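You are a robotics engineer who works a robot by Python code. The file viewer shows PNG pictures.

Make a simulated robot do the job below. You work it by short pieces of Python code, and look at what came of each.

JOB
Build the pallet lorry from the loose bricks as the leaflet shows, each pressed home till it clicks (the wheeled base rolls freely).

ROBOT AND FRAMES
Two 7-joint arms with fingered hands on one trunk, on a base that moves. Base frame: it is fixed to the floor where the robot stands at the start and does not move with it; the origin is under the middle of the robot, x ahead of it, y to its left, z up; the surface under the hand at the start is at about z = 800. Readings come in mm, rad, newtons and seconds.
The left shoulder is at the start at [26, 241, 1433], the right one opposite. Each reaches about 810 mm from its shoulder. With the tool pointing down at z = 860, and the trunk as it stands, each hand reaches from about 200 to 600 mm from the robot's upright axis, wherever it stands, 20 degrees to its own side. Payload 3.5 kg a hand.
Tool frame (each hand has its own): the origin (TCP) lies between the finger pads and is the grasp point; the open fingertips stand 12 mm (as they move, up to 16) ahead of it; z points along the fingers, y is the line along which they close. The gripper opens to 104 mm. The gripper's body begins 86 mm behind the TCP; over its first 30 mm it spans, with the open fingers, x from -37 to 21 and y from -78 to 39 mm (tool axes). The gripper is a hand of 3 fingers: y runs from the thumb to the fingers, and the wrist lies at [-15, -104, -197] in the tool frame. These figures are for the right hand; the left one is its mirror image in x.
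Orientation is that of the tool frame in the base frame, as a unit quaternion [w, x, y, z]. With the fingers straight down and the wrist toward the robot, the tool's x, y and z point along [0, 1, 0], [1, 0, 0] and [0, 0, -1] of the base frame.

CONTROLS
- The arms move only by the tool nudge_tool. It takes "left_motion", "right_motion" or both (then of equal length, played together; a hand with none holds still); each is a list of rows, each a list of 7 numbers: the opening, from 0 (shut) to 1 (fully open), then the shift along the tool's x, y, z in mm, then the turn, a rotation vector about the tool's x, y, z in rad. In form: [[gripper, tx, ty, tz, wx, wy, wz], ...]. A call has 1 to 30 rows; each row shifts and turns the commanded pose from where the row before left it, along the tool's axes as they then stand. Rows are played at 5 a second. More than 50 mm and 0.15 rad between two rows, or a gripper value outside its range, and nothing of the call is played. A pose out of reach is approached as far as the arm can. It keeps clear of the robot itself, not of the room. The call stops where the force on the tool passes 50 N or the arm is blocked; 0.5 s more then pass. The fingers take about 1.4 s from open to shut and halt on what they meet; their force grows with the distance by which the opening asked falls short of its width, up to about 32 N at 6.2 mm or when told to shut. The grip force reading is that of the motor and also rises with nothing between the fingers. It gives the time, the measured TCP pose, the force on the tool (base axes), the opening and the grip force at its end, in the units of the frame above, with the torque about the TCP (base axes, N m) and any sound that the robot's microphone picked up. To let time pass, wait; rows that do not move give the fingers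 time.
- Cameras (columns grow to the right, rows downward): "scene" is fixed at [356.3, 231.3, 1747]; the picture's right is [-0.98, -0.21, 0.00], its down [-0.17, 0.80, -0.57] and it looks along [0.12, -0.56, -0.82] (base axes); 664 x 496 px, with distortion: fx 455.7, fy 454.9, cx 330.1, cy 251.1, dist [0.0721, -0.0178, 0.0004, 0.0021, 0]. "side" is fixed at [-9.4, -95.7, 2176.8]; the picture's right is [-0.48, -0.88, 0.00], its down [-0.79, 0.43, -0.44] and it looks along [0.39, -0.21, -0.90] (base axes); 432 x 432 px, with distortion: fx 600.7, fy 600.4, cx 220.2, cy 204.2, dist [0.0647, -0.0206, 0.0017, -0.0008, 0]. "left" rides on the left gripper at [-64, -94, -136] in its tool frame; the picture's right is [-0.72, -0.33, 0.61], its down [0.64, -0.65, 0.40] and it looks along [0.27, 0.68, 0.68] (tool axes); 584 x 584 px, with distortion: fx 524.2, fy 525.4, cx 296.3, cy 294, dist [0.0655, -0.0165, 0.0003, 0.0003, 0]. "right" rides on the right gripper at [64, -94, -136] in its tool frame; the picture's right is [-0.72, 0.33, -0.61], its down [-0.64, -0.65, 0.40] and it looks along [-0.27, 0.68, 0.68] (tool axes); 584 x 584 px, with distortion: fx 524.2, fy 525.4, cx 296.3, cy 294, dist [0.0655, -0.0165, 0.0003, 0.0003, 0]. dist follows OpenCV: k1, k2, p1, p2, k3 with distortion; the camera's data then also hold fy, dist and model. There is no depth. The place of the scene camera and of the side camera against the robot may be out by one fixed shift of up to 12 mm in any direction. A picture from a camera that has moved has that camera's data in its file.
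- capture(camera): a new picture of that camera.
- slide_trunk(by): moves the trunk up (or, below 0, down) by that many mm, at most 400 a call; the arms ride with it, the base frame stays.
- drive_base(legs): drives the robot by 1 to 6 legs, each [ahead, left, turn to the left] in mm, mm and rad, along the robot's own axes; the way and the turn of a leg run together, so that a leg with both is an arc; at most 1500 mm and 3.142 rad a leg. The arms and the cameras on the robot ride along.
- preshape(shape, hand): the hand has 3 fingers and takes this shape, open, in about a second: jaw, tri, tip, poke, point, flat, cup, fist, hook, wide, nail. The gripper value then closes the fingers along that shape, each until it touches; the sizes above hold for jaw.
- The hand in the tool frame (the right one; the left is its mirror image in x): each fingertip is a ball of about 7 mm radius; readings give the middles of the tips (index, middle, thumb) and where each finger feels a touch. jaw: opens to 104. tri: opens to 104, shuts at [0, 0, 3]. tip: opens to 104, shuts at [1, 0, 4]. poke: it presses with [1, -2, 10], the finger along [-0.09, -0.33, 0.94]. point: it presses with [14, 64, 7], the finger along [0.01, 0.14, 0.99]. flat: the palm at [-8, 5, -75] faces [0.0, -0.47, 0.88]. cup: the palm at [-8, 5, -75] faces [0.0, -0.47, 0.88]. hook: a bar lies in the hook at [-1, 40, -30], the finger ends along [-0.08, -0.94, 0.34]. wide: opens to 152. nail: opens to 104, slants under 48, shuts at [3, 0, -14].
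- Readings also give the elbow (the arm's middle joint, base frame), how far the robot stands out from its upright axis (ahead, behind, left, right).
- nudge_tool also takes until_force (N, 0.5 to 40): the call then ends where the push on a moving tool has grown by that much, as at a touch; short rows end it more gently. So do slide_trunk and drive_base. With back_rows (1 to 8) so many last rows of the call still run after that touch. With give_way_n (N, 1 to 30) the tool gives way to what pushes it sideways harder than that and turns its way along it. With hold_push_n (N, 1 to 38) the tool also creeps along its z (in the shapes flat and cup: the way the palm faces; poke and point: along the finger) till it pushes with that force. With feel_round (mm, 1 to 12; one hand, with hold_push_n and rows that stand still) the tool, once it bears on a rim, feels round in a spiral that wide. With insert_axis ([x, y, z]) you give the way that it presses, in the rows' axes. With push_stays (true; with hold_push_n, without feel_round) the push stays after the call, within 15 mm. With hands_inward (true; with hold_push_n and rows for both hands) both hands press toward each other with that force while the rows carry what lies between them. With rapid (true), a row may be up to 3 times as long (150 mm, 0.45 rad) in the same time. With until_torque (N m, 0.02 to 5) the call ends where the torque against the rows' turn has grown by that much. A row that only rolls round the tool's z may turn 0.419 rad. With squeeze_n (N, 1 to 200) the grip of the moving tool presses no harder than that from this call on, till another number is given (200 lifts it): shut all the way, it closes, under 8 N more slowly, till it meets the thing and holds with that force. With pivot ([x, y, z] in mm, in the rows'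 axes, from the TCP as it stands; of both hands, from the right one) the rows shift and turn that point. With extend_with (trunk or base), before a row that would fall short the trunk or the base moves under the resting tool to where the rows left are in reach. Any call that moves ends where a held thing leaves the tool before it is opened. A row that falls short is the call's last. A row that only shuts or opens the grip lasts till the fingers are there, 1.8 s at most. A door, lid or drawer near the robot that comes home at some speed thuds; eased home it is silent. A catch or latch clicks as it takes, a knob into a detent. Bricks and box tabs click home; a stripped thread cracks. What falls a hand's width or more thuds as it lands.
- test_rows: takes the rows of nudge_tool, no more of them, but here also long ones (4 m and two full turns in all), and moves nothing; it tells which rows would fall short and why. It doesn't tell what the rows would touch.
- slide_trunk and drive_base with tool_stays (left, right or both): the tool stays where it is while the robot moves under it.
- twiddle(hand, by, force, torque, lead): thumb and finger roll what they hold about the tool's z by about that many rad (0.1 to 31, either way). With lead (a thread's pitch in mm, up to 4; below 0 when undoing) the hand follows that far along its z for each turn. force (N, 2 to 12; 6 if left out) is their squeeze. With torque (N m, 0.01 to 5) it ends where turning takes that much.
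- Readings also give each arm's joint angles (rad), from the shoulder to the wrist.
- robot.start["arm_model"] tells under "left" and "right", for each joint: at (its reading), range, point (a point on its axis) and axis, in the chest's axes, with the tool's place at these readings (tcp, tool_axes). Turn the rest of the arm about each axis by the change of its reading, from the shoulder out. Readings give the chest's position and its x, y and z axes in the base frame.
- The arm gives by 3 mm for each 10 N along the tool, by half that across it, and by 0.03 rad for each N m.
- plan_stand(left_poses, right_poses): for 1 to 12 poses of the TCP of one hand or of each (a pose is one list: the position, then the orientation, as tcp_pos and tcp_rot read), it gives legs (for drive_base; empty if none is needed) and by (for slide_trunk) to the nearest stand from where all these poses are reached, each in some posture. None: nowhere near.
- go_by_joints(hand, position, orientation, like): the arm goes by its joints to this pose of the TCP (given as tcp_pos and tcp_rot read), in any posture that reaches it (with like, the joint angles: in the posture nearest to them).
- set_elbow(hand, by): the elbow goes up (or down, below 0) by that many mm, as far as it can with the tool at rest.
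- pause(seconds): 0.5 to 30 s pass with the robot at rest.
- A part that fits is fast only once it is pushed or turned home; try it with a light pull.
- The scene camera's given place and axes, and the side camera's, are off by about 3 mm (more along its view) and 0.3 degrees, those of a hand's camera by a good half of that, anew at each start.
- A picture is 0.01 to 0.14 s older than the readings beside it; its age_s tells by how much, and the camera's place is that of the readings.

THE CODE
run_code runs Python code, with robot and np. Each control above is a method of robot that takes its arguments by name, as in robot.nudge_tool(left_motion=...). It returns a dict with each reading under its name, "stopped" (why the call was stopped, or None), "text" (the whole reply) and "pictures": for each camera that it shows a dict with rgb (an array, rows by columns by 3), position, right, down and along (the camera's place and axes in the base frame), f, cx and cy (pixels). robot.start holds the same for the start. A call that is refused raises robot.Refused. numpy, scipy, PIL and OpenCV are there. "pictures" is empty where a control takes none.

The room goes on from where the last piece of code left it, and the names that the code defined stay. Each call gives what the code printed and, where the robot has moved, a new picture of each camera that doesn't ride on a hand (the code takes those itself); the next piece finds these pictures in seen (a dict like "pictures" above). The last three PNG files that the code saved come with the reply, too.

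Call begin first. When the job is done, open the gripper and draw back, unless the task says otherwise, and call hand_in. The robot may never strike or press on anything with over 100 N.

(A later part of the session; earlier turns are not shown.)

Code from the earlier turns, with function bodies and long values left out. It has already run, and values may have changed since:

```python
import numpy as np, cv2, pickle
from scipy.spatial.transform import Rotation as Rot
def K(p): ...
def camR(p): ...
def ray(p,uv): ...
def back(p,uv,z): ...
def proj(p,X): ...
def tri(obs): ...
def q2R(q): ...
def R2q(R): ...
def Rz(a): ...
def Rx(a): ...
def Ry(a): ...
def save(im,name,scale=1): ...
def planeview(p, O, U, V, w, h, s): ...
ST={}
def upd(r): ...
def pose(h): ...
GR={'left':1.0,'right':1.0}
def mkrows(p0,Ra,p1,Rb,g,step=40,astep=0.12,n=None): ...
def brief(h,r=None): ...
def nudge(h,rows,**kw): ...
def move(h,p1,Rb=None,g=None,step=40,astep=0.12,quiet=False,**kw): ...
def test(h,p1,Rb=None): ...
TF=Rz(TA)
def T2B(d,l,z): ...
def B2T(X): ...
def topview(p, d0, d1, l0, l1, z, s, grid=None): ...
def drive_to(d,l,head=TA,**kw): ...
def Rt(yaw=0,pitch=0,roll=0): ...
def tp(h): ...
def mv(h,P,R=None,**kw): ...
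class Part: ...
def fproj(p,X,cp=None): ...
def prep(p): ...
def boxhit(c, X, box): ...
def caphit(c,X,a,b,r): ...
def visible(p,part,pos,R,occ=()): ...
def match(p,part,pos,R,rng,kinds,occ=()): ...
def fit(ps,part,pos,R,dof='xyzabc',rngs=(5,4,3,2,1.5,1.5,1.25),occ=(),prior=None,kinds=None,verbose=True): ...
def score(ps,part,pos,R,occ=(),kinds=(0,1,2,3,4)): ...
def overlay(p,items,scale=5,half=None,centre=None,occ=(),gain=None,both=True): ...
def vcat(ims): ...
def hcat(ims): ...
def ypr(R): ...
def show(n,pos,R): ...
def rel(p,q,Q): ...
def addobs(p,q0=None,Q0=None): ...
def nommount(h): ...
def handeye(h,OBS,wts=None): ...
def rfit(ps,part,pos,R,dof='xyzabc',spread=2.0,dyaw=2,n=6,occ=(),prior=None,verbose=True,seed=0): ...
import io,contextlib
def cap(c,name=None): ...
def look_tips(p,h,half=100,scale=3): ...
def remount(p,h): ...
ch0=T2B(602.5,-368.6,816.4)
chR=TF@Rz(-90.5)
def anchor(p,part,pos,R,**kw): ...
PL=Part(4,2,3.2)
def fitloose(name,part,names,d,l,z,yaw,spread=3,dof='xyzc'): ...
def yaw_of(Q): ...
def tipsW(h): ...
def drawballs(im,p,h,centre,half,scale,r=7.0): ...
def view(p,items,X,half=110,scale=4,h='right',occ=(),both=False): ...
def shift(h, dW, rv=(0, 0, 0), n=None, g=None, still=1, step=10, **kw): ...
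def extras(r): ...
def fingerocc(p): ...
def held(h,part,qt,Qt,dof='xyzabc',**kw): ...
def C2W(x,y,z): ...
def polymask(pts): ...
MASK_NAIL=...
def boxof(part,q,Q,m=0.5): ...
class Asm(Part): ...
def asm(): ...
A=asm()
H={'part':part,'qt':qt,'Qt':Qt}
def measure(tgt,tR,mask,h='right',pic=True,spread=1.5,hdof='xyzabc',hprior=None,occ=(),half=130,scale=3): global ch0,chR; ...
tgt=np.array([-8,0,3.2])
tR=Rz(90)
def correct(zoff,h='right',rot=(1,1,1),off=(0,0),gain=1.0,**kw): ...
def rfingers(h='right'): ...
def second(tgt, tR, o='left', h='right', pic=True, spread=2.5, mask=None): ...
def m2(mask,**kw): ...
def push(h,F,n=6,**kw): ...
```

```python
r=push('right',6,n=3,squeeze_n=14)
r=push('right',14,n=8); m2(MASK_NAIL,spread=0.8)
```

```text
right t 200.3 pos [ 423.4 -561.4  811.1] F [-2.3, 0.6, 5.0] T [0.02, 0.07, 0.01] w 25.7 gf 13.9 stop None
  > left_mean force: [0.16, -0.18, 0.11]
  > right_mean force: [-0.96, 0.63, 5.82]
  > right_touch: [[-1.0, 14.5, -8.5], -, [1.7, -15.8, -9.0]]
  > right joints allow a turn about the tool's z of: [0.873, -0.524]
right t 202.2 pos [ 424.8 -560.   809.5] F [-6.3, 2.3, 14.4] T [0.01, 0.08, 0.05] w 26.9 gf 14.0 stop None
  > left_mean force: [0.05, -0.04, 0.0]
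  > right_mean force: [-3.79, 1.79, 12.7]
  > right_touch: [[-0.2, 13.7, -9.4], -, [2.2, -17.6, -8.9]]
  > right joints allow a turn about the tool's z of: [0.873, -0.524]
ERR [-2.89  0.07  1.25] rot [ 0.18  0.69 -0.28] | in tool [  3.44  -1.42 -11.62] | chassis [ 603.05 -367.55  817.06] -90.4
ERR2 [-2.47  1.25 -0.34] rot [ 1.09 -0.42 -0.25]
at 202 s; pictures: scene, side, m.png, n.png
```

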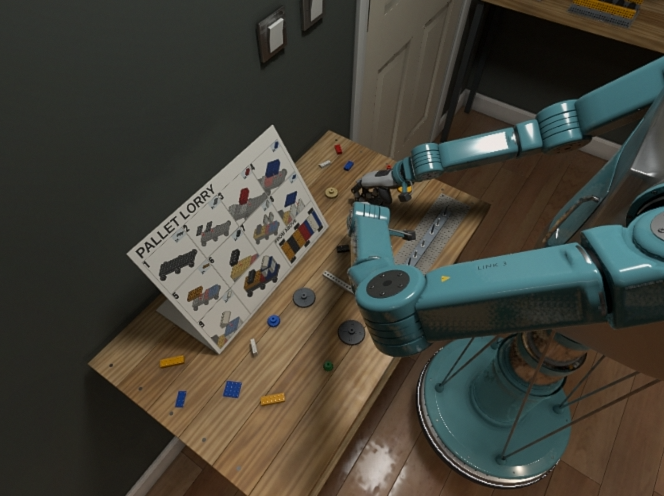

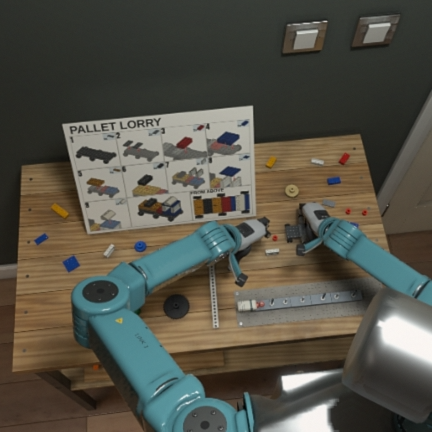

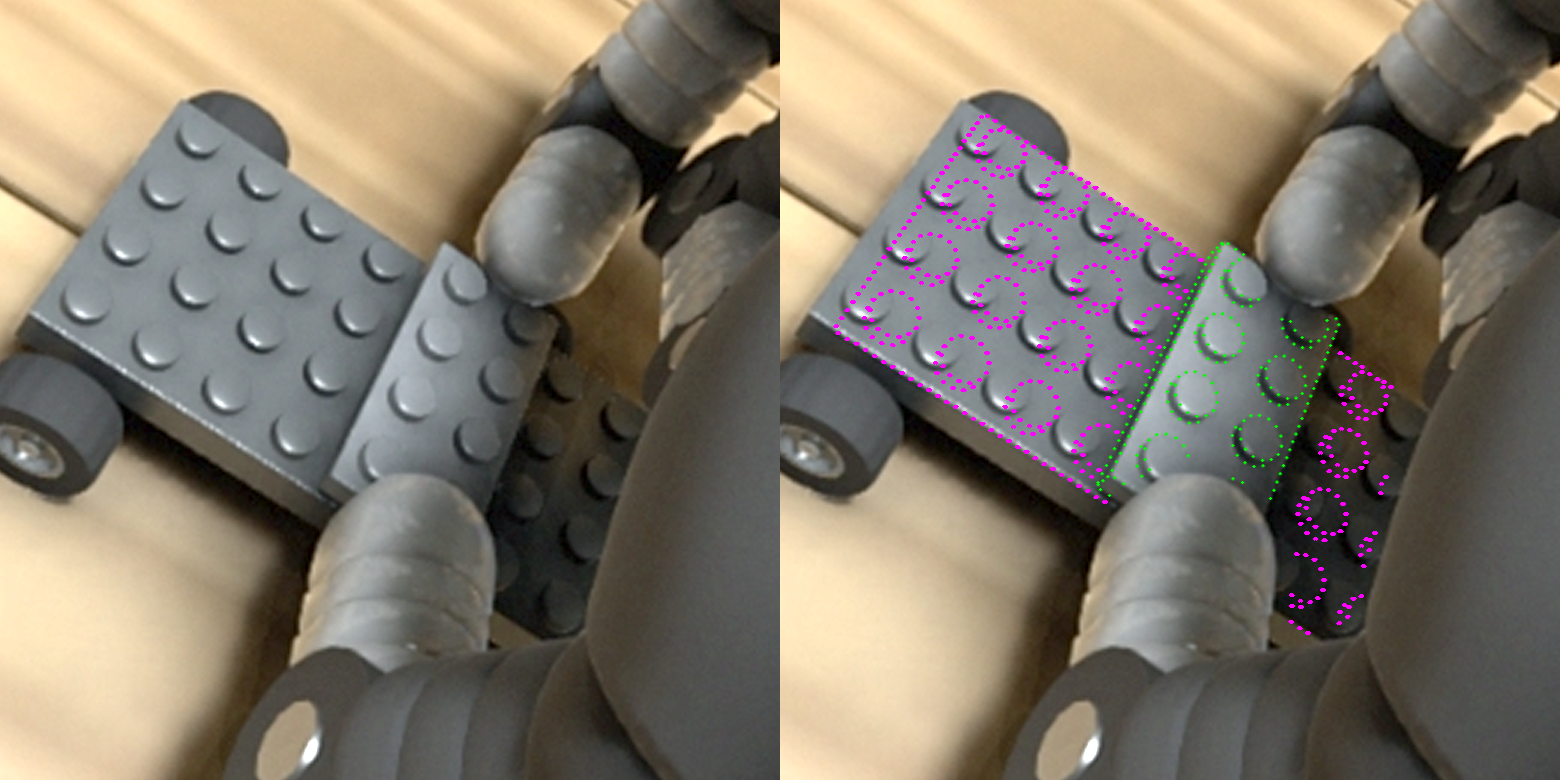

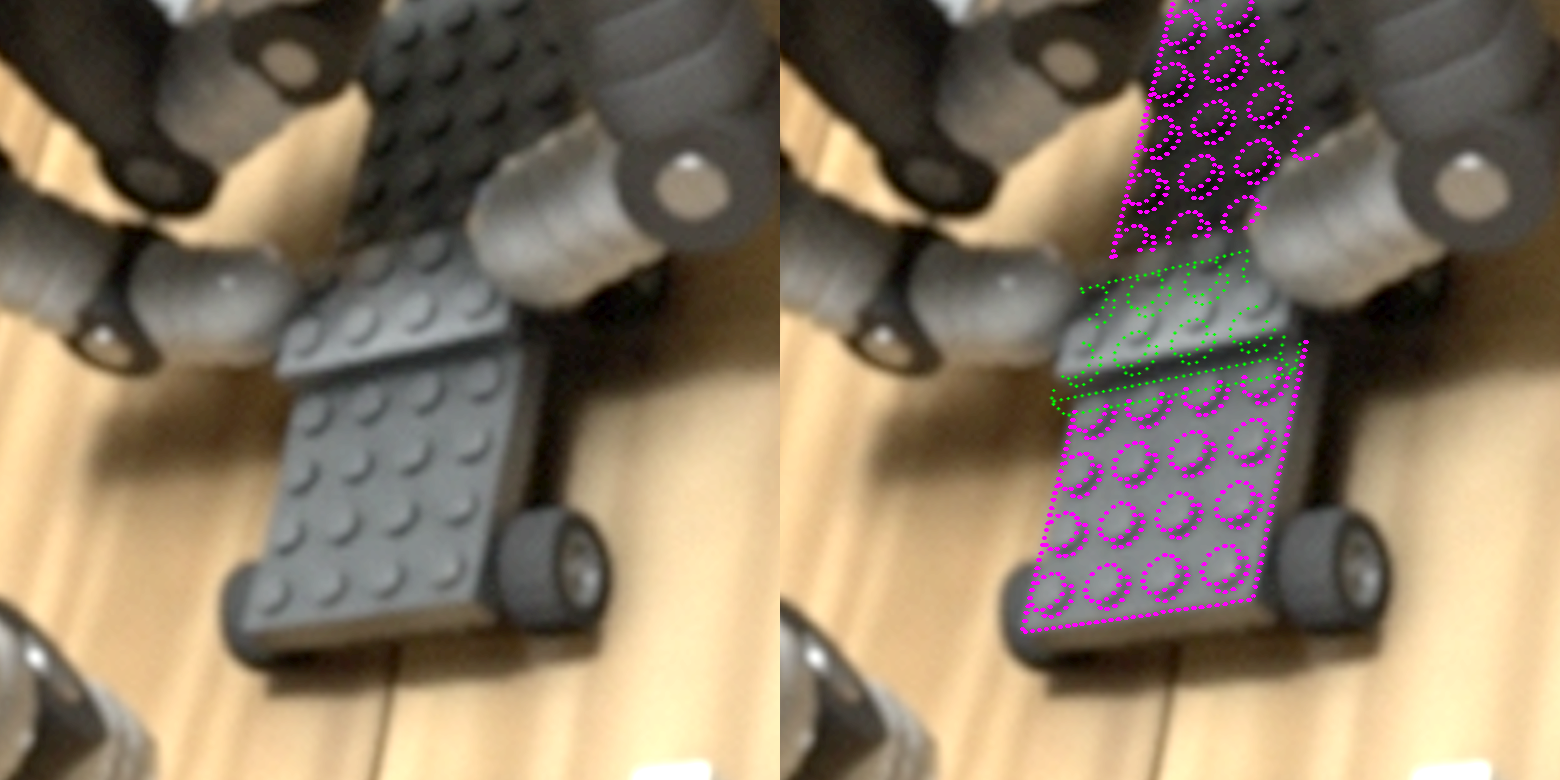

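```python
ch0=ch0-chR@np.array([2.9,0,0]); H['qt']=np.array([3.44,-1.42,-11.62])
m2(MASK_NAIL,spread=1.5)
def FT(h): return TF.T@np.array(ST[h+'_ft_force'])
def MF(h): return TF.T@np.array(ST.get(h+'_mean force',ST[h+'_ft_force']))
nudge('right',[[0,0,0,0,0,0,0]]*3,squeeze_n=24); brief('right'); print(MF('right'))
for i in range(4):
    F=MF('right')
    r=shift('right',TF@np.array([np.clip(F[0]/12,-.5,.5),0,-0.9]),n=2,still=3); brief('right'); print(MF('right'),[l for l in r['text'].split('\n') if 'sound' in l or 'click' in l or 'touch' in l])
    if 'click' in r['text'] or MF('right')[2]>24: break
m2(MASK_NAIL,spread=2)
```

```text
ERR [0.03 0.06 1.15] rot [ 0.23  0.62 -0.19] | in tool [  3.41  -1.38 -11.57] | chassis [ 603.12 -364.65  817.11] -90.48
ERR2 [0.07 0.17 1.03] rot [ 0.12  0.08 -0.24]
right t 203.0 pos [ 424.8 -559.9  809.6] F [-6.0, 1.9, 13.8] T [0.0, 0.08, 0.19] w 26.6 gf 24.0 stop None
[-5.63 -0.01 14.3 ]
right t 204.1 pos [ 424.8 -559.6  809.6] F [-2.2, 1.7, 14.1] T [-0.02, 0.07, 0.1] w 26.6 gf 23.7 stop None
[-3.05  0.31 15.09] ['right_touch: [[-0.6, 14.6, -9.1], -, [1.9, -17.4, -8.8]]']
right t 205.2 pos [ 424.7 -560.   809.6] F [-4.4, 2.3, 15.1] T [0.0, 0.08, 0.12] w 26.6 gf 23.4 stop None
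[-4.05 -0.45 15.2 ] ['right_touch: [[-0.3, 14.0, -8.6], -, [1.4, -16.7, -8.7]]']
right t 206.3 pos [ 424.9 -559.5  809.4] F [-3.0, 1.5, 16.2] T [0.01, 0.12, 0.12] w 26.8 gf 24.1 stop None
[-3.61  0.11 16.77] ['right_touch: [[-1.6, 15.5, -9.7], -, [1.6, -16.9, -8.4]]']
right t 207.4 pos [ 424.7 -560.   809.3] F [-3.0, 2.0, 18.0] T [0.01, 0.09, 0.12] w 26.9 gf 24.0 stop None
[-3.54 -0.02 18.27] ['right_touch: [[-0.9, 15.0, -8.9], -, [1.6, -17.1, -8.6]]']
ERR [-0.02 -0.12  1.41] rot [-0.69  1.67 -0.25] | in tool [  2.9   -1.31 -12.07] | chassis [ 603.2  -365.34  817.05] -90.7
ERR2 [0.05 0.09 1.13] rot [-0.66  1.1  -0.27]
at 207 s; pictures: scene, side, m.png, n.png
```

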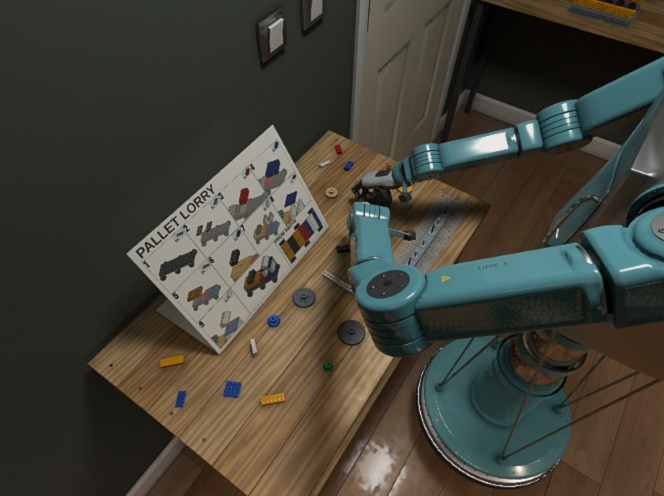

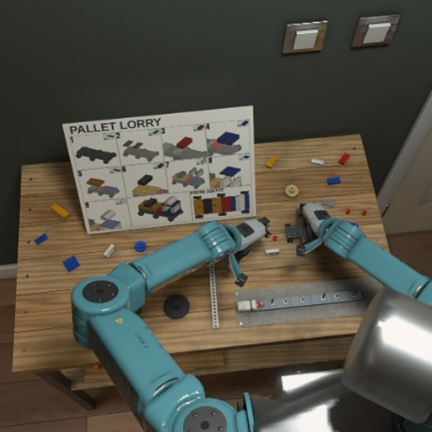

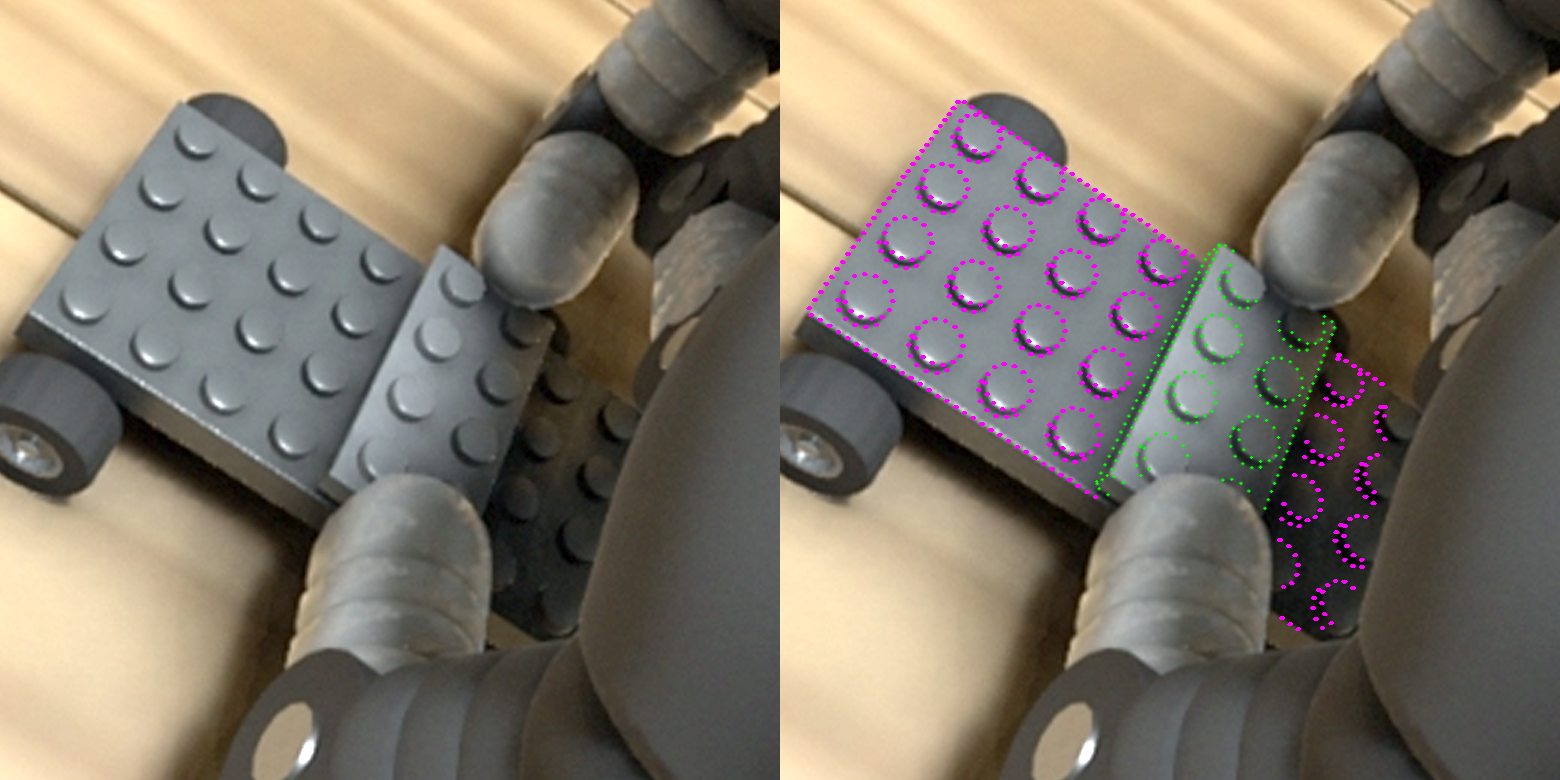

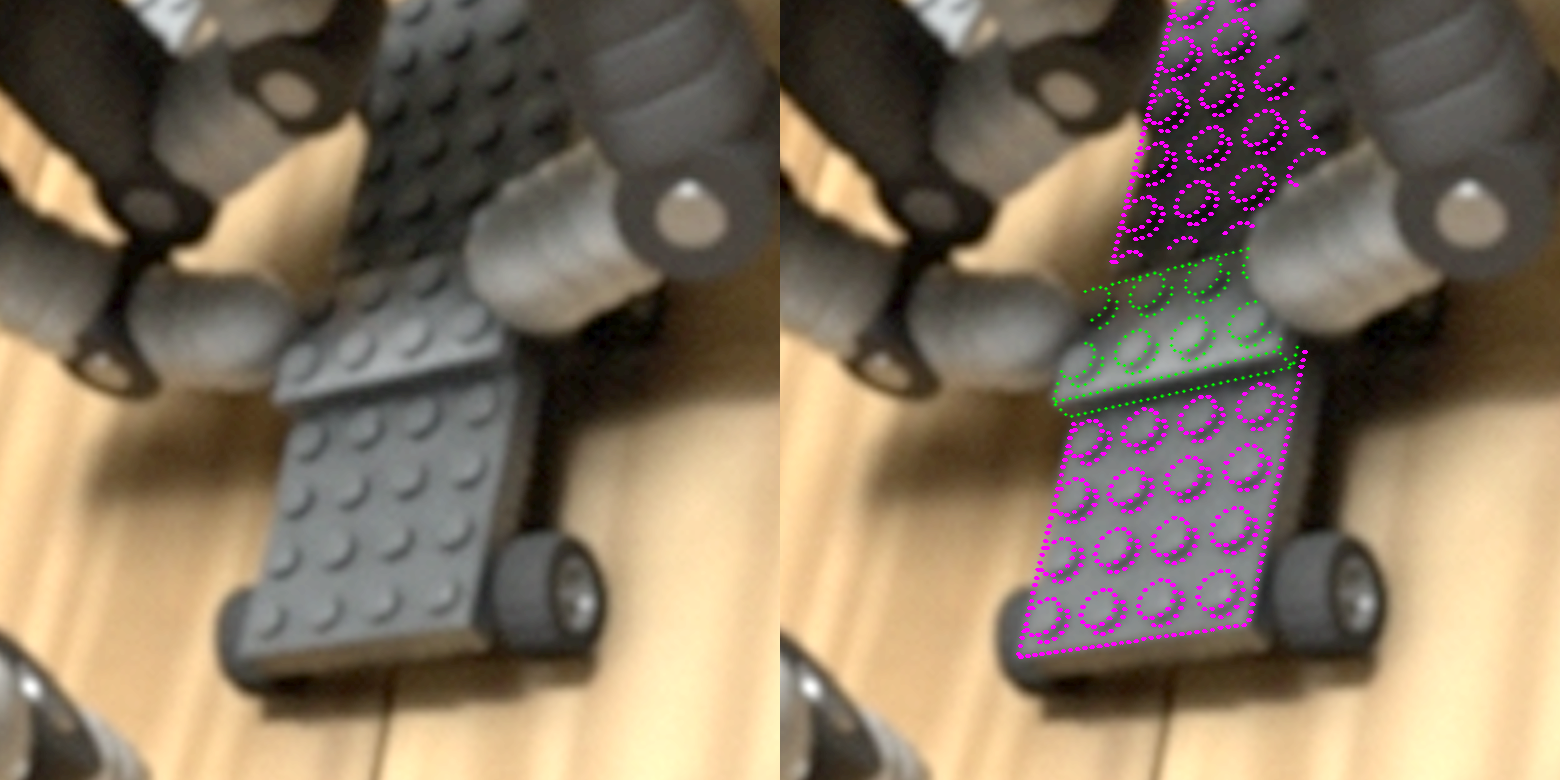

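```python
for i in range(6):
    F=MF('right')
    if F[2]<3: break
    r=shift('right',TF@np.array([np.clip(F[0]/12,-.5,.5),0,min(3,F[2]/2.5)]),n=3,still=3,squeeze_n=6); print(MF('right'))
r=nudge('right',[[0.40,0,0,0,0,0,0]]*2); brief('right'); extras(r)
r=shift('right',[0,0,25],step=8); brief('right')
def check(part,tgt,tR,h='right',mask=None,spread=2,pic='m.png',occ=None,dof='xyzabc'):
    global ch0,chR
    p=cap(h); 
    if mask is not None: p['mask']=mask
    if occ is None: occ=fingerocc(p)
    q=ch0+chR@tgt; oc=[boxof(part,q,chR@tR,1.5)]+list(occ)
    c,Cq=rfit(p,A,ch0,chR,dof='xyzc',occ=oc,n=4,spread=spread,dyaw=1)
    q,Q=rfit(p,part,c+Cq@(tgt+[0,0,.5]),Cq@tR,dof=dof,occ=occ,n=4,spread=1)
    e=Cq.T@(q-c)-np.array(tgt); rv=np.degrees(Rot.from_matrix(Cq.T@Q@tR.T).as_rotvec())
    print('CHK',e,'rot',rv,'| chassis',B2T(c),round(yaw_of(Cq),2))
    ch0=np.array([c[0],c[1],ch0[2]]); chR=Cq
    H.update(p=p,q=q,Q=Q,c=c,Cq=Cq,e=e,rv=rv,part=part)
    if pic:
        ctr=proj(p,q)+[-20,0]
        im=overlay(p,[(part,q,Q)],scale=3,half=130,centre=ctr,gain=H.get('gain',130),occ=occ)
        im2=overlay(p,[(A,c,Cq)],scale=3,half=130,centre=ctr,occ=oc,both=False,gain=H.get('gain',130))
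        m=(im2!=im[:,:im.shape[1]//2]).any(2); right=im[:,im.shape[1]//2:]; right[m]=(255,0,255)
        save(im,pic)
check(PL,tgt,tR); second(tgt,tR)
```

```text
[-1.3   0.3  12.63]
[1.11 0.05 7.08]
[0.75 0.19 3.56]
[ 1.82 -0.26  2.2 ]
right t 214.0 pos [ 421.4 -560.2  812.2] F [-0.1, 0.3, 0.7] T [-0.03, -0.02, 0.04] w 41.4 gf 0.0 stop None
  > left_mean force: [-0.29, -0.05, 0.03]
  > right_mean force: [0.83, -0.28, 1.39]
  > right joints allow a turn about the tool's z of: [0.873, -0.524]
right t 215.1 pos [ 421.2 -560.8  835.3] F [0.0, 0.8, -0.3] T [0.0, -0.01, -0.02] w 41.5 gf 0.0 stop None
  fit n [492] med 0.17 in 0.87 sd [0.07 0.04 0.12 0.04]
  scores [2.57 2.22 2.13 2.02]
  fit n [239] med 0.16 in 0.92 sd [0.26 0.24 0.54 0.46 0.3  0.11]
  scores [3.98 3.98 3.98 3.98]
CHK [0.12 0.2  1.09] rot [-1.08  1.76  0.05] | chassis [ 600.85 -367.54  816.7 ] -91.54
  fit n [549] med 0.22 in 0.86 sd [0.14 0.29 0.29 0.07]
  scores [3.43 3.43 3.43 3.43]
  other camera off by [0.77 0.53 1.41]
  fit n [274, 247] med 0.21 in 0.89 sd [0.05 0.05 0.09 0.29 0.2  0.11]
ERR2 [0.05 0.05 1.36] rot [-1.36  1.37 -0.04]
at 215 s; pictures: scene, side, m.png, n.png
```

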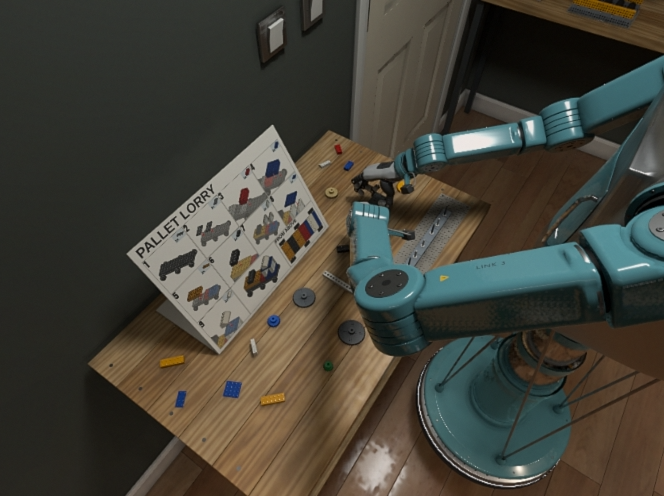

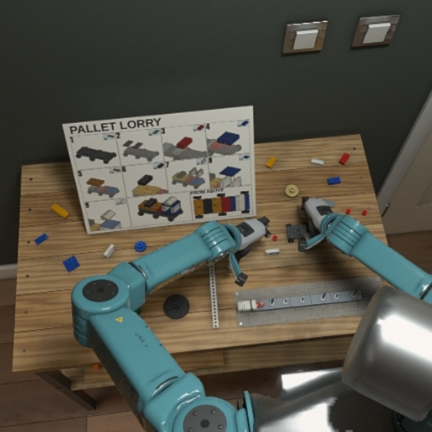

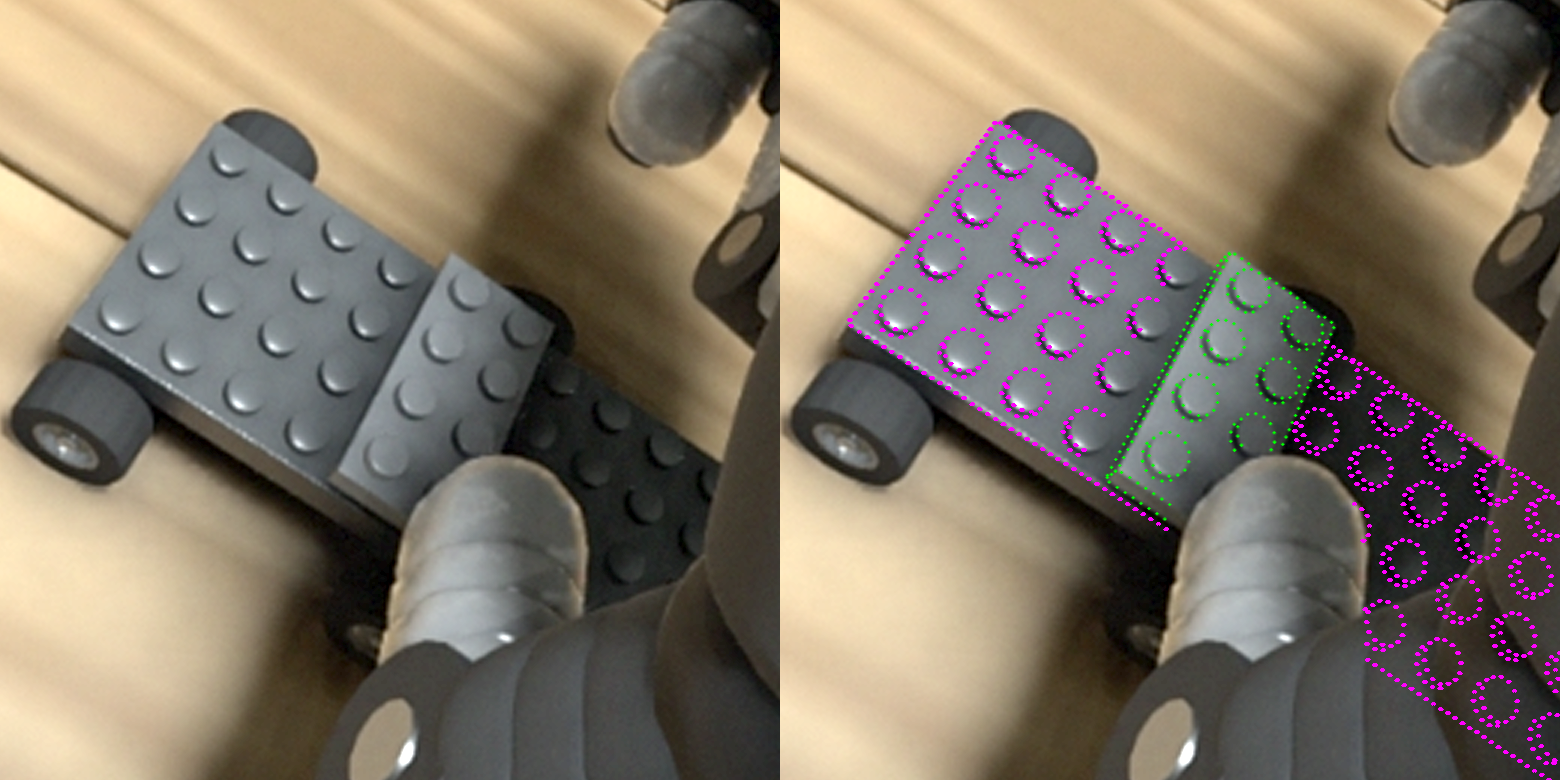

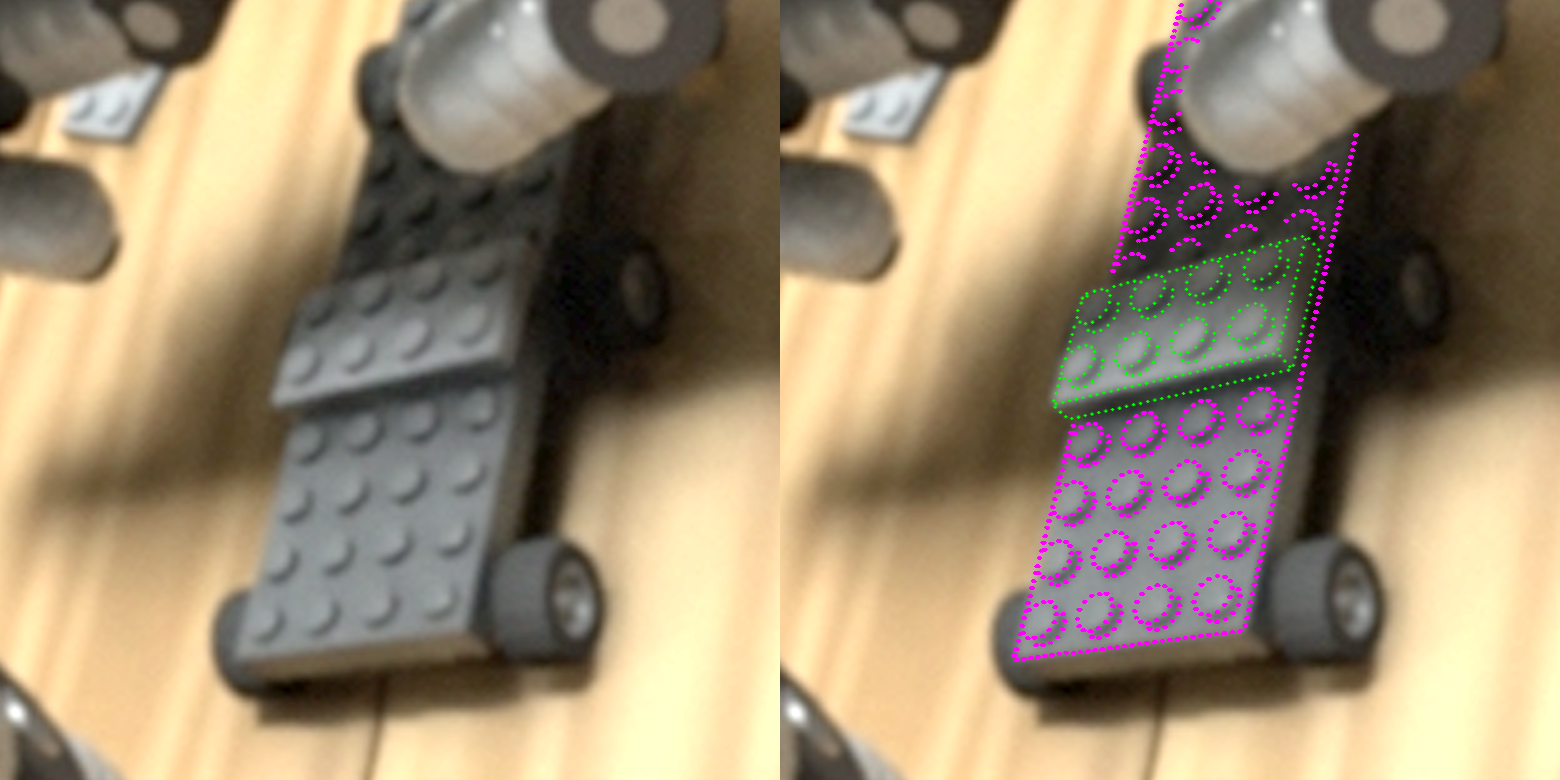

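```python
shift('right',[0,0,25],step=12)
upd(robot.preshape(shape='poke',hand='right')); GR['right']=1.0
print(ST['right_fingertips'])
def sounds(r): return [l for l in r['text'].split('\n') if any(k in l for k in('sound','click','heard','thud'))]
def tip_to(h,X,R,**kw):
    f=np.array(ST[h+'_fingertips'][0]); return move(h,np.array(X)-R@f,R,**kw)
Rg=Rt(0)
tip_to('right',C2W(-8,0,3.2+1.3+8+6),Rg,step=10)
print(ST['right_fingertips'])
check(PL,tgt,tR,occ=rfingers()[:1])
print('tip in chassis',H['Cq'].T@(tipsW('right')[0]-H['c']))
save(view(H['p'],[(PL,H['q'],H['Q'])],H['q'],130,4),'a.png')
```

```text
[[0.8, 6.7, 5.1], [-9.1, -3.0, -44.3], [11.8, 1.6, -39.8]]
right t 219.0 pos [ 414.7 -558.8  840.9] F [0.0, 0.4, 0.4] T [-0.01, -0.03, 0.02] w 0.2 gf 0.0 stop None
   err [ 0.55 -0.59  0.9 ] [ 0.1  -0.35  0.18]
[[2.4, -0.1, 2.9], [-9.1, -3.3, -46.5], [6.2, -3.7, -40.2]]
  fit n [498] med 0.18 in 0.91 sd [0.06 0.07 0.13 0.03]
  scores [2.37 2.37 2.37 2.37]
  fit n [175] med 0.12 in 0.98 sd [0.23 0.31 0.53 0.58 0.44 0.24]
  scores [2.49 2.49 2.49 2.49]
CHK [0.29 0.51 0.72] rot [-0.87  1.22  0.16] | chassis [ 601.03 -366.54  817.2 ] -91.54
tip in chassis [-8.1  -6.25 20.81]
at 219 s; pictures: scene, side, m.png, a.png
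```

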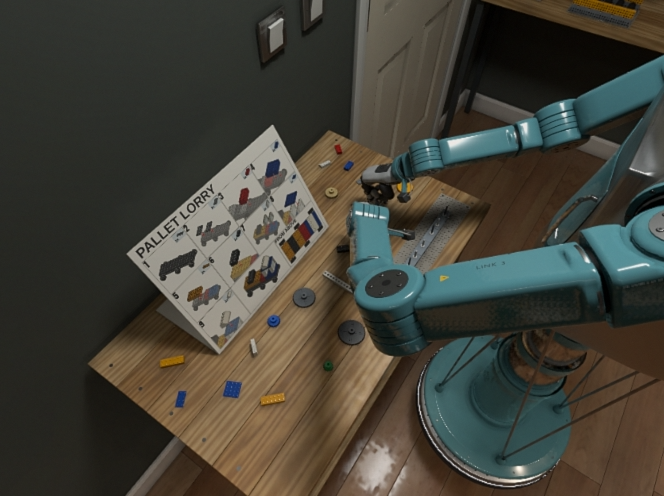

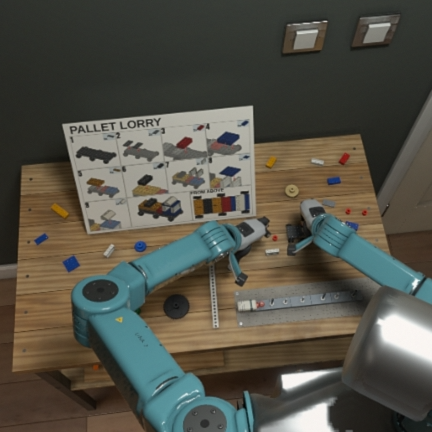

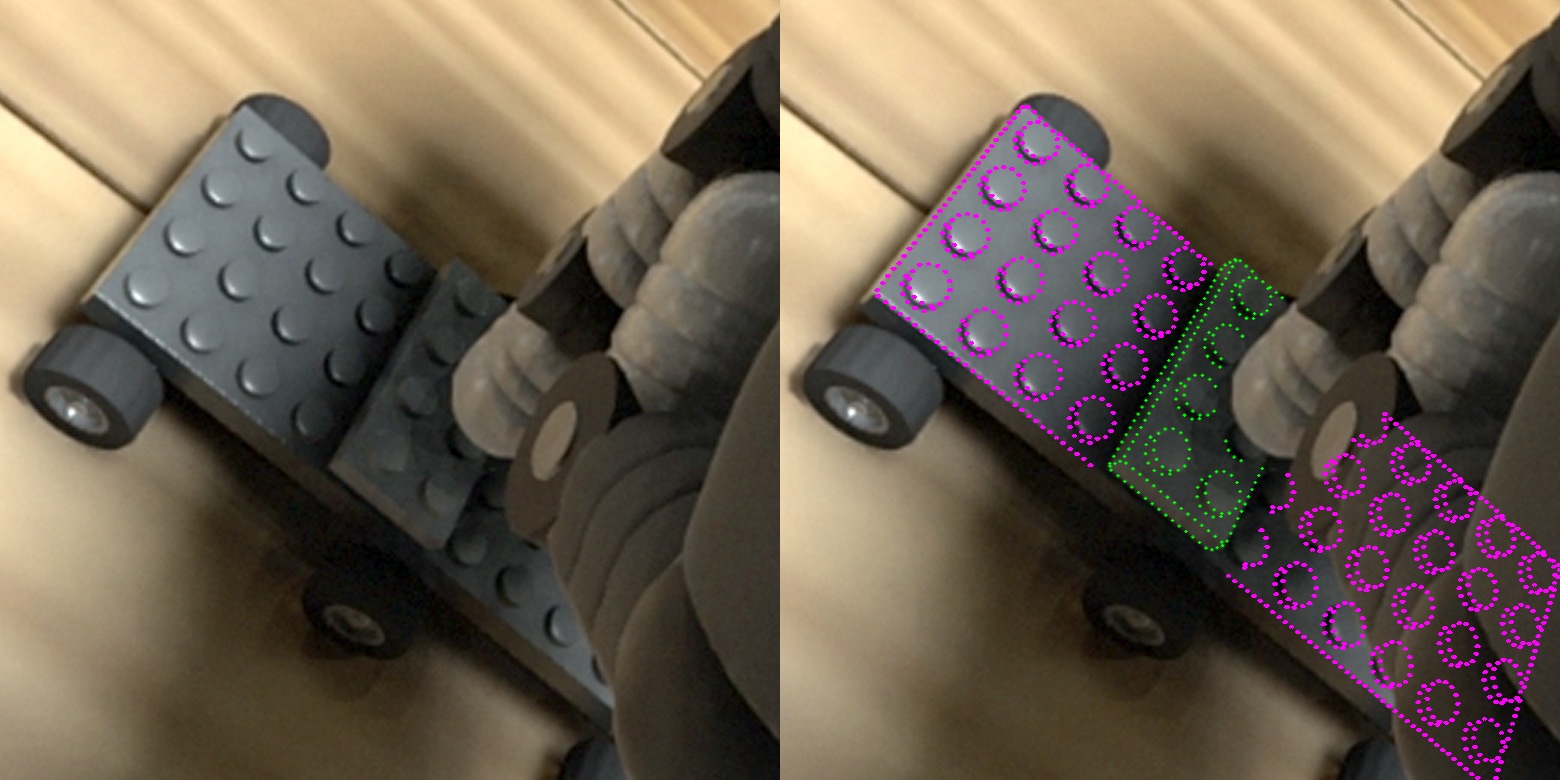

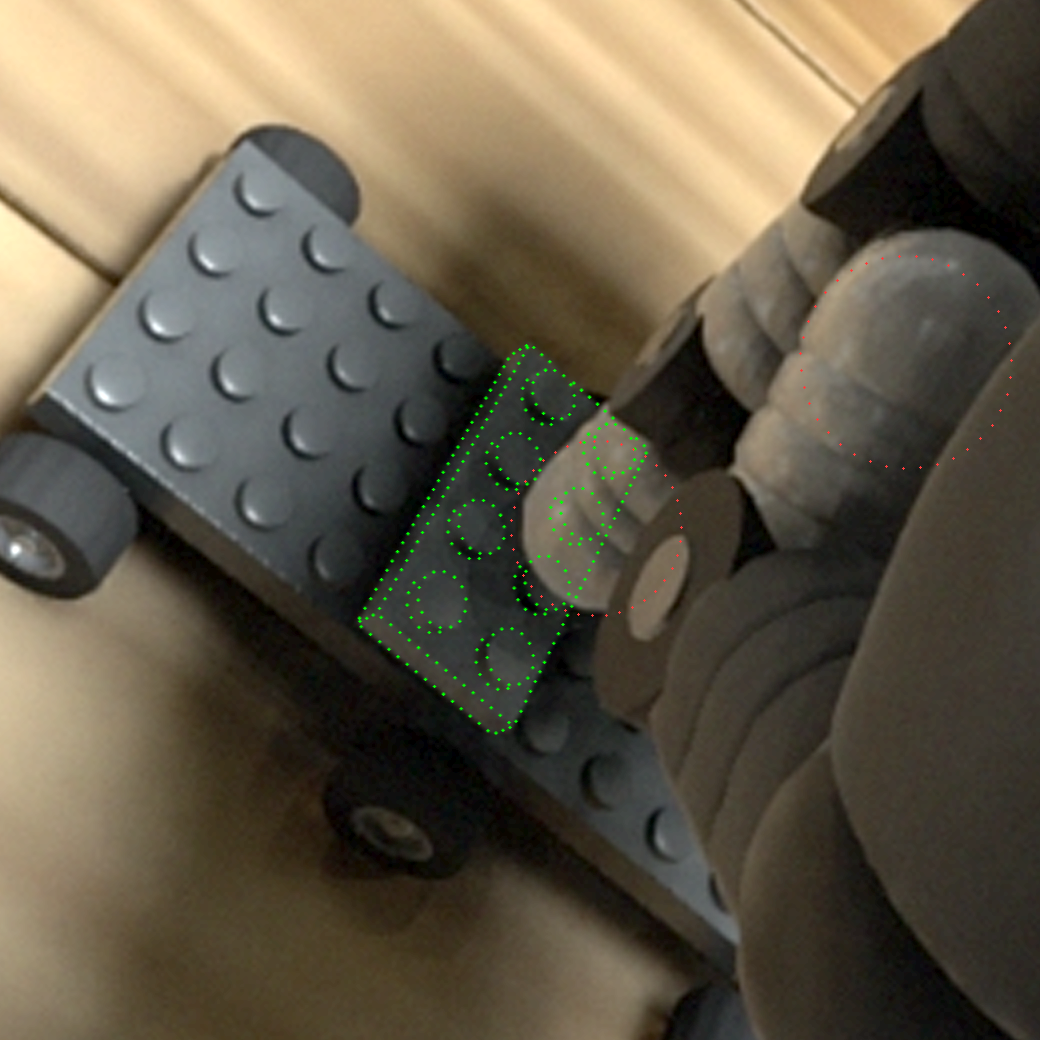

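```python
shift('right',H['Cq']@np.array([-0.5,5.5,-5]))
r=shift('right',[0,0,-8],n=10,still=0,until_force=2); brief('right'); extras(r)
def press(h,Fmax=32,dz=1.5,lat=True,n=25):
    nudge(h,[[GR[h],0,0,0,0,0,0]]*3)
    for i in range(n):
        F=MF(h)
        d=np.array([np.clip(F[0]/10,-.6,.6) if abs(F[0])>1.5 and lat else 0,0,-dz])
        r=shift(h,TF@d,n=2,still=3); F=MF(h); print(' ',tp(h),F,ST[h+'_fingertips'][0],sounds(r),r['stopped'] or '')
        if sounds(r) or F[2]>Fmax or r['stopped']: break
    return r
r=press('right',30,2.0); extras(r)
save(hcat([cap('right')['rgb'],cap('left')['rgb']]),'a.png',1.5)
```

```text
right t 221.4 pos [ 421.1 -561.2  833.3] F [-0.2, 0.0, 1.2] T [-0.02, -0.03, 0.01] w 0.2 gf 0.0 stop stopped in row 7 (right hand): the force on the tool changed by as much as was asked; the commanded pose now lies on the row's line, as far along as the tool got
  > right_touch: [[5.2, 2.7, 10.5], -, -]
  > right joints allow a turn about the tool's z of: [0.698, -1.222]
  > stopped in row 7 (right hand): the force on the tool changed by as much as was asked; the commanded pose now lies on the row's line, as far along as the tool got
  [ 601.07 -359.44  832.7 ] [0.15 0.18 1.67] [2.4, -0.1, 2.9] [] 
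  [ 602.32 -360.65  831.5 ] [-0.41  0.06  3.65] [2.4, -0.1, 2.9] [] 
  [ 602.32 -360.12  831.6 ] [-1.11  0.4   7.38] [2.4, -0.1, 2.9] [] 
  [ 602.37 -357.61  830.7 ] [-1.55  0.15  9.23] [2.4, -0.1, 2.9] [] 
  [ 602.9 -358.9  831.4] [-3.37  0.34 14.13] [1.7, -0.9, 3.0] [] 
  [ 602.64 -358.79  831.6 ] [-3.03 -0.21 16.54] [1.6, -0.1, 3.0] [] 
  [ 603.65 -357.3   831.1 ] [-2.13  0.14 19.16] [2.3, -0.7, 2.1] [] 
  [ 605.84 -357.38  829.6 ] [ 3.67 -0.22 18.03] [3.5, -5.5, 0.2] [] 
  [ 606.6  -356.32  829.  ] [ 7.14 -0.27 19.86] [3.8, -5.8, 0.5] [] 
  [ 607.93 -355.34  828.2 ] [ 7.   -0.14 22.01] [4.3, -8.7, -1.0] [] 
  [ 608.47 -355.88  826.8 ] [ 5.43 -0.49 25.04] [4.3, -8.7, -1.0] [] 
  [ 609.62 -355.52  826.9 ] [ 5.86  0.09 26.67] [4.3, -8.3, -1.5] [] 
  [ 610.36 -355.21  825.6 ] [ 5.55  0.09 29.08] [4.3, -8.3, -1.5] [] 
  [ 612.06 -354.63  825.3 ] [ 6.21 -0.12 31.38] [4.4, -10.8, -1.7] [] 
  > left_mean force: [0.01, -0.22, 0.07]
  > right_mean force: [5.7, -2.46, 31.38]
  > right_touch: [[6.7, -10.0, 6.5], -, -]
  > right joints allow a turn about the tool's z of: [0.524, -0.698]
at 241 s; pictures: scene, side, a.png
```

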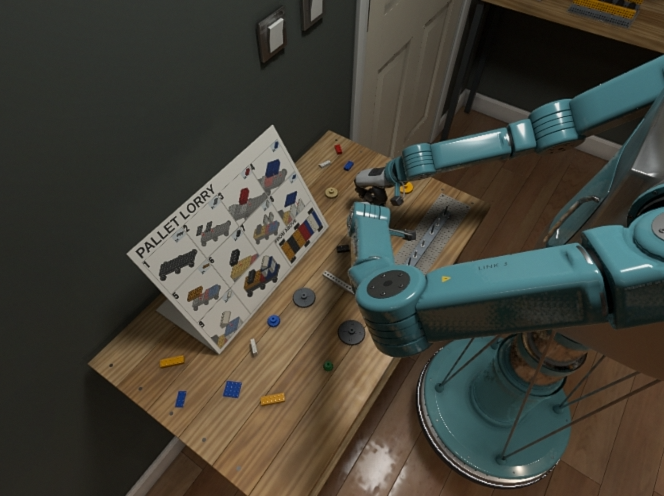

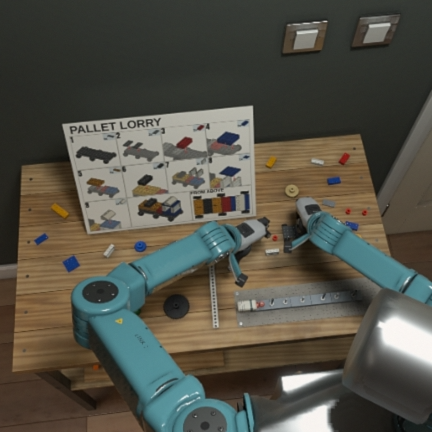

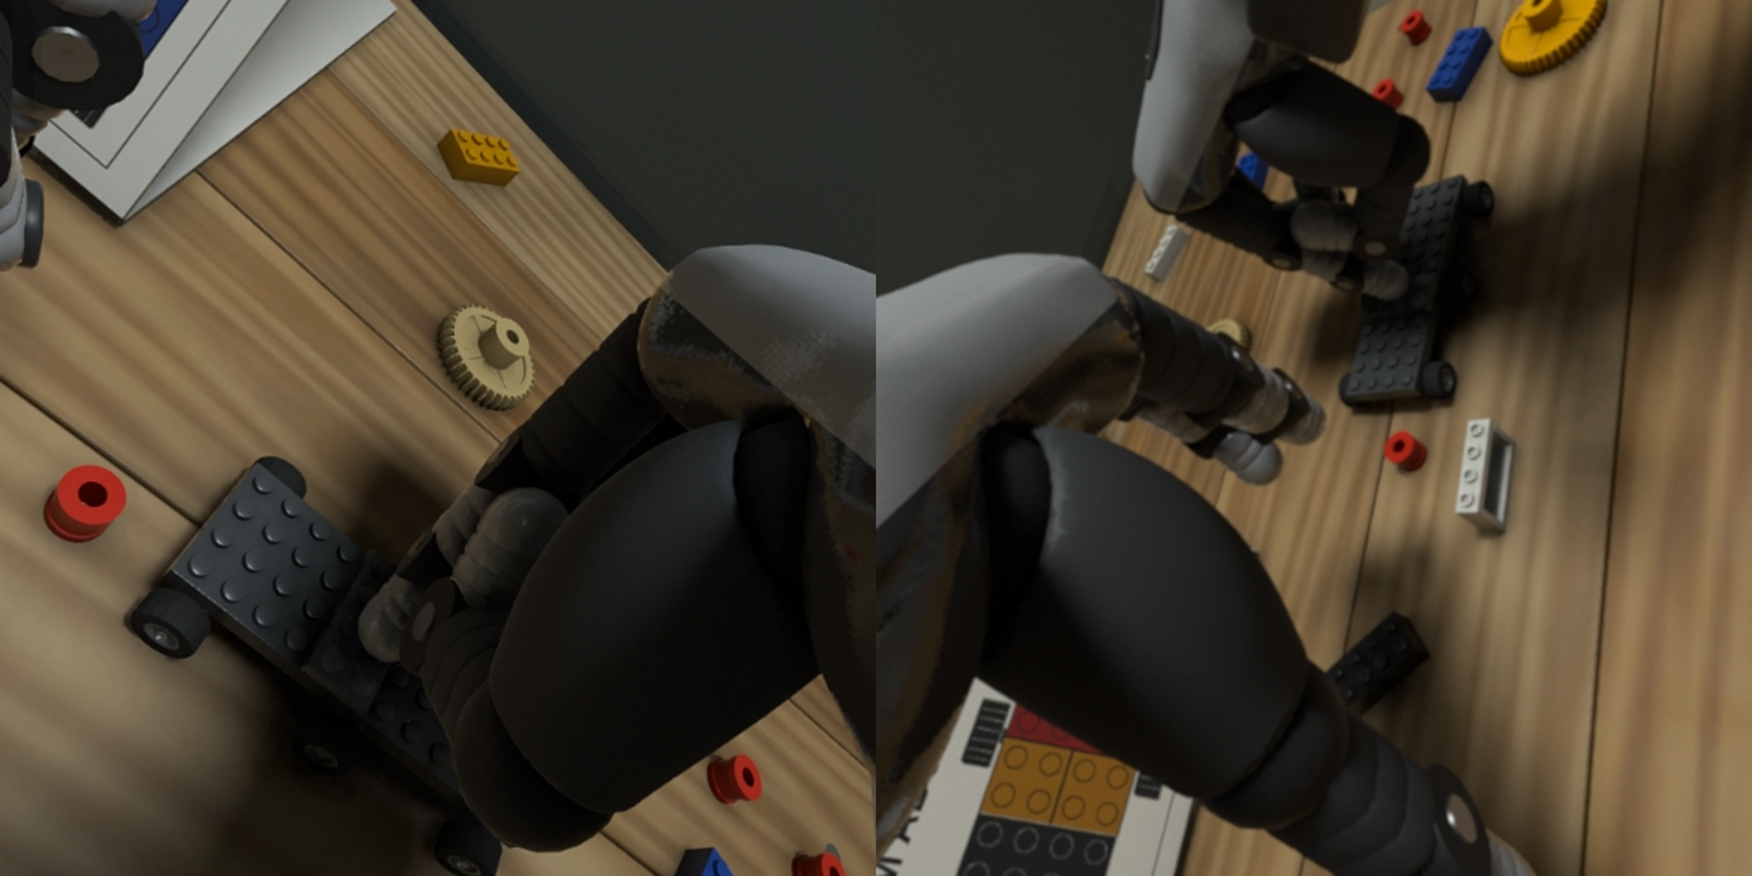

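```python
print(r['text'])
LOG=[]
_upd=upd
def upd(r):
    LOG.append(r['text'])
    for k in ['left_touch','right_touch','left_mean force','right_mean force']: ST.pop(k,None)
    return _upd(r)
def unpress(h):
    for i in range(12):
        F=MF(h)
        if F[2]<2: break
        r=shift(h,TF@np.array([np.clip(F[0]/6,-1.5,1.5),0,np.clip(F[2]/3,2,5)]),n=2,still=2); print(' ',tp(h),MF(h),ST[h+'_fingertips'][0],sounds(r))
unpress('right')
shift('right',TF@np.array([0,-30,25]),step=8)
MASK_POKE=polymask(np.array([(355,620),(390,570),(440,500),(530,400),(640,290),(700,245),(876,245),(876,700),(600,850),(500,855),(440,740),(400,665),(365,660)])/1.5)
check(PL,tgt,tR,mask=MASK_POKE,spread=3); second(tgt,tR)
```

```text
t: 241.0
left_tcp_pos: [417.7, -402.9, 884.3]
left_tcp_rot: [0.002, 0.988, 0.157, 0.0]
left_ft_force: [-0.3, 0.0, 0.1]
left_mean force: [0.01, -0.22, 0.07]
left_wrist_torque: [0.0, 0.0, -0.03]
left_grip_width: 103.7
left_grip_force: 0.1
left_shape: jaw
left_fingertips: [[-5.6, 58.5, 3.1], [11.3, 59.0, 4.6], [0.4, -58.3, 2.0]]
left_joint angles: [1.152, 0.623, -1.742, 1.511, 1.012, -0.485, 0.262]
left_elbow: [334.3, -60.4, 1212.2]
right_tcp_pos: [432.7, -559.6, 825.3]
right_tcp_rot: [0.003, 0.828, 0.56, 0.016]
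right_ft_force: [4.8, -1.8, 32.5]
right_mean force: [5.7, -2.46, 31.38]
right_wrist_torque: [0.31, 0.18, -0.02]
right_grip_width: 0.2
right_grip_force: 0.1
right_shape: poke
right_fingertips: [[4.4, -10.8, -1.7], [-9.1, -3.3, -46.5], [6.2, -3.7, -40.2]]
right_touch: [[6.7, -10.0, 6.5], -, -]
right_joint angles: [0.667, -0.01, -0.901, 0.927, -0.042, -0.894, 0.937]
right_elbow: [68.7, -607.8, 1099.0]
right joints allow a turn about the tool's z of: [0.524, -0.698]
trunk travel left (down, up): [-429.0, 325.0]
robot x, y, heading: [-66.0, -323.0, -0.384]
stands out: [589.0, 240.0, 464.0, 305.0]
chest position: [-48.7, -329.8, 1334.6]
chest axes: [[0.927, -0.3723, -0.046], [0.3726, 0.928, -0.0001], [0.0427, -0.017, 0.9989]]
  [ 607.   -355.72  827.1 ] [-5.32  0.22 29.68] [3.6, -8.3, -0.6] []
  [ 603.64 -355.15  828.2 ] [-9.64  0.59 26.89] [3.1, -1.9, 2.1] []
  [ 599.   -355.42  829.6 ] [-12.86   0.61  19.46] [1.7, 1.9, 3.6] []
  [ 601.38 -357.04  830.5 ] [-5.75 -0.71 11.44] [1.1, 7.9, 4.6] []
  [ 599.88 -360.24  829.9 ] [1.26 0.15 2.72] [2.2, 3.0, 3.7] []
  [ 600.72 -359.9   831.5 ] [0.02 0.16 0.2 ] [3.1, -2.0, 1.1] []
  fit n [356] med 0.28 in 0.67 sd [0.07 0.06 0.15 0.05]
  scores [2.19 2.19 2.15 2.15]
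  fit n [255] med 0.14 in 0.81 sd [0.17 0.14 0.38 0.38 0.5  0.14]
  scores [4.06 3.69 3.62 3.62]
CHK [ 1.13  5.96 -6.74] rot [ 3.67 -9.44  5.08] | chassis [ 597.77 -366.19  818.97] -90.76
  fit n [642] med 0.31 in 0.71 sd [0.12 0.29 0.27 0.07]
  scores [2.78 2.69 2.67 2.66]
  other camera off by [ 3.92 -2.11 -1.56]
  fit n [274, 174] med 0.24 in 0.71 sd [0.06 0.04 0.1  0.36 0.31 0.11]
ERR2 [ 1.14  6.09 -6.86] rot [ 3.7  -9.11  5.03]
at 251 s; pictures: scene, side, m.png, n.png
```

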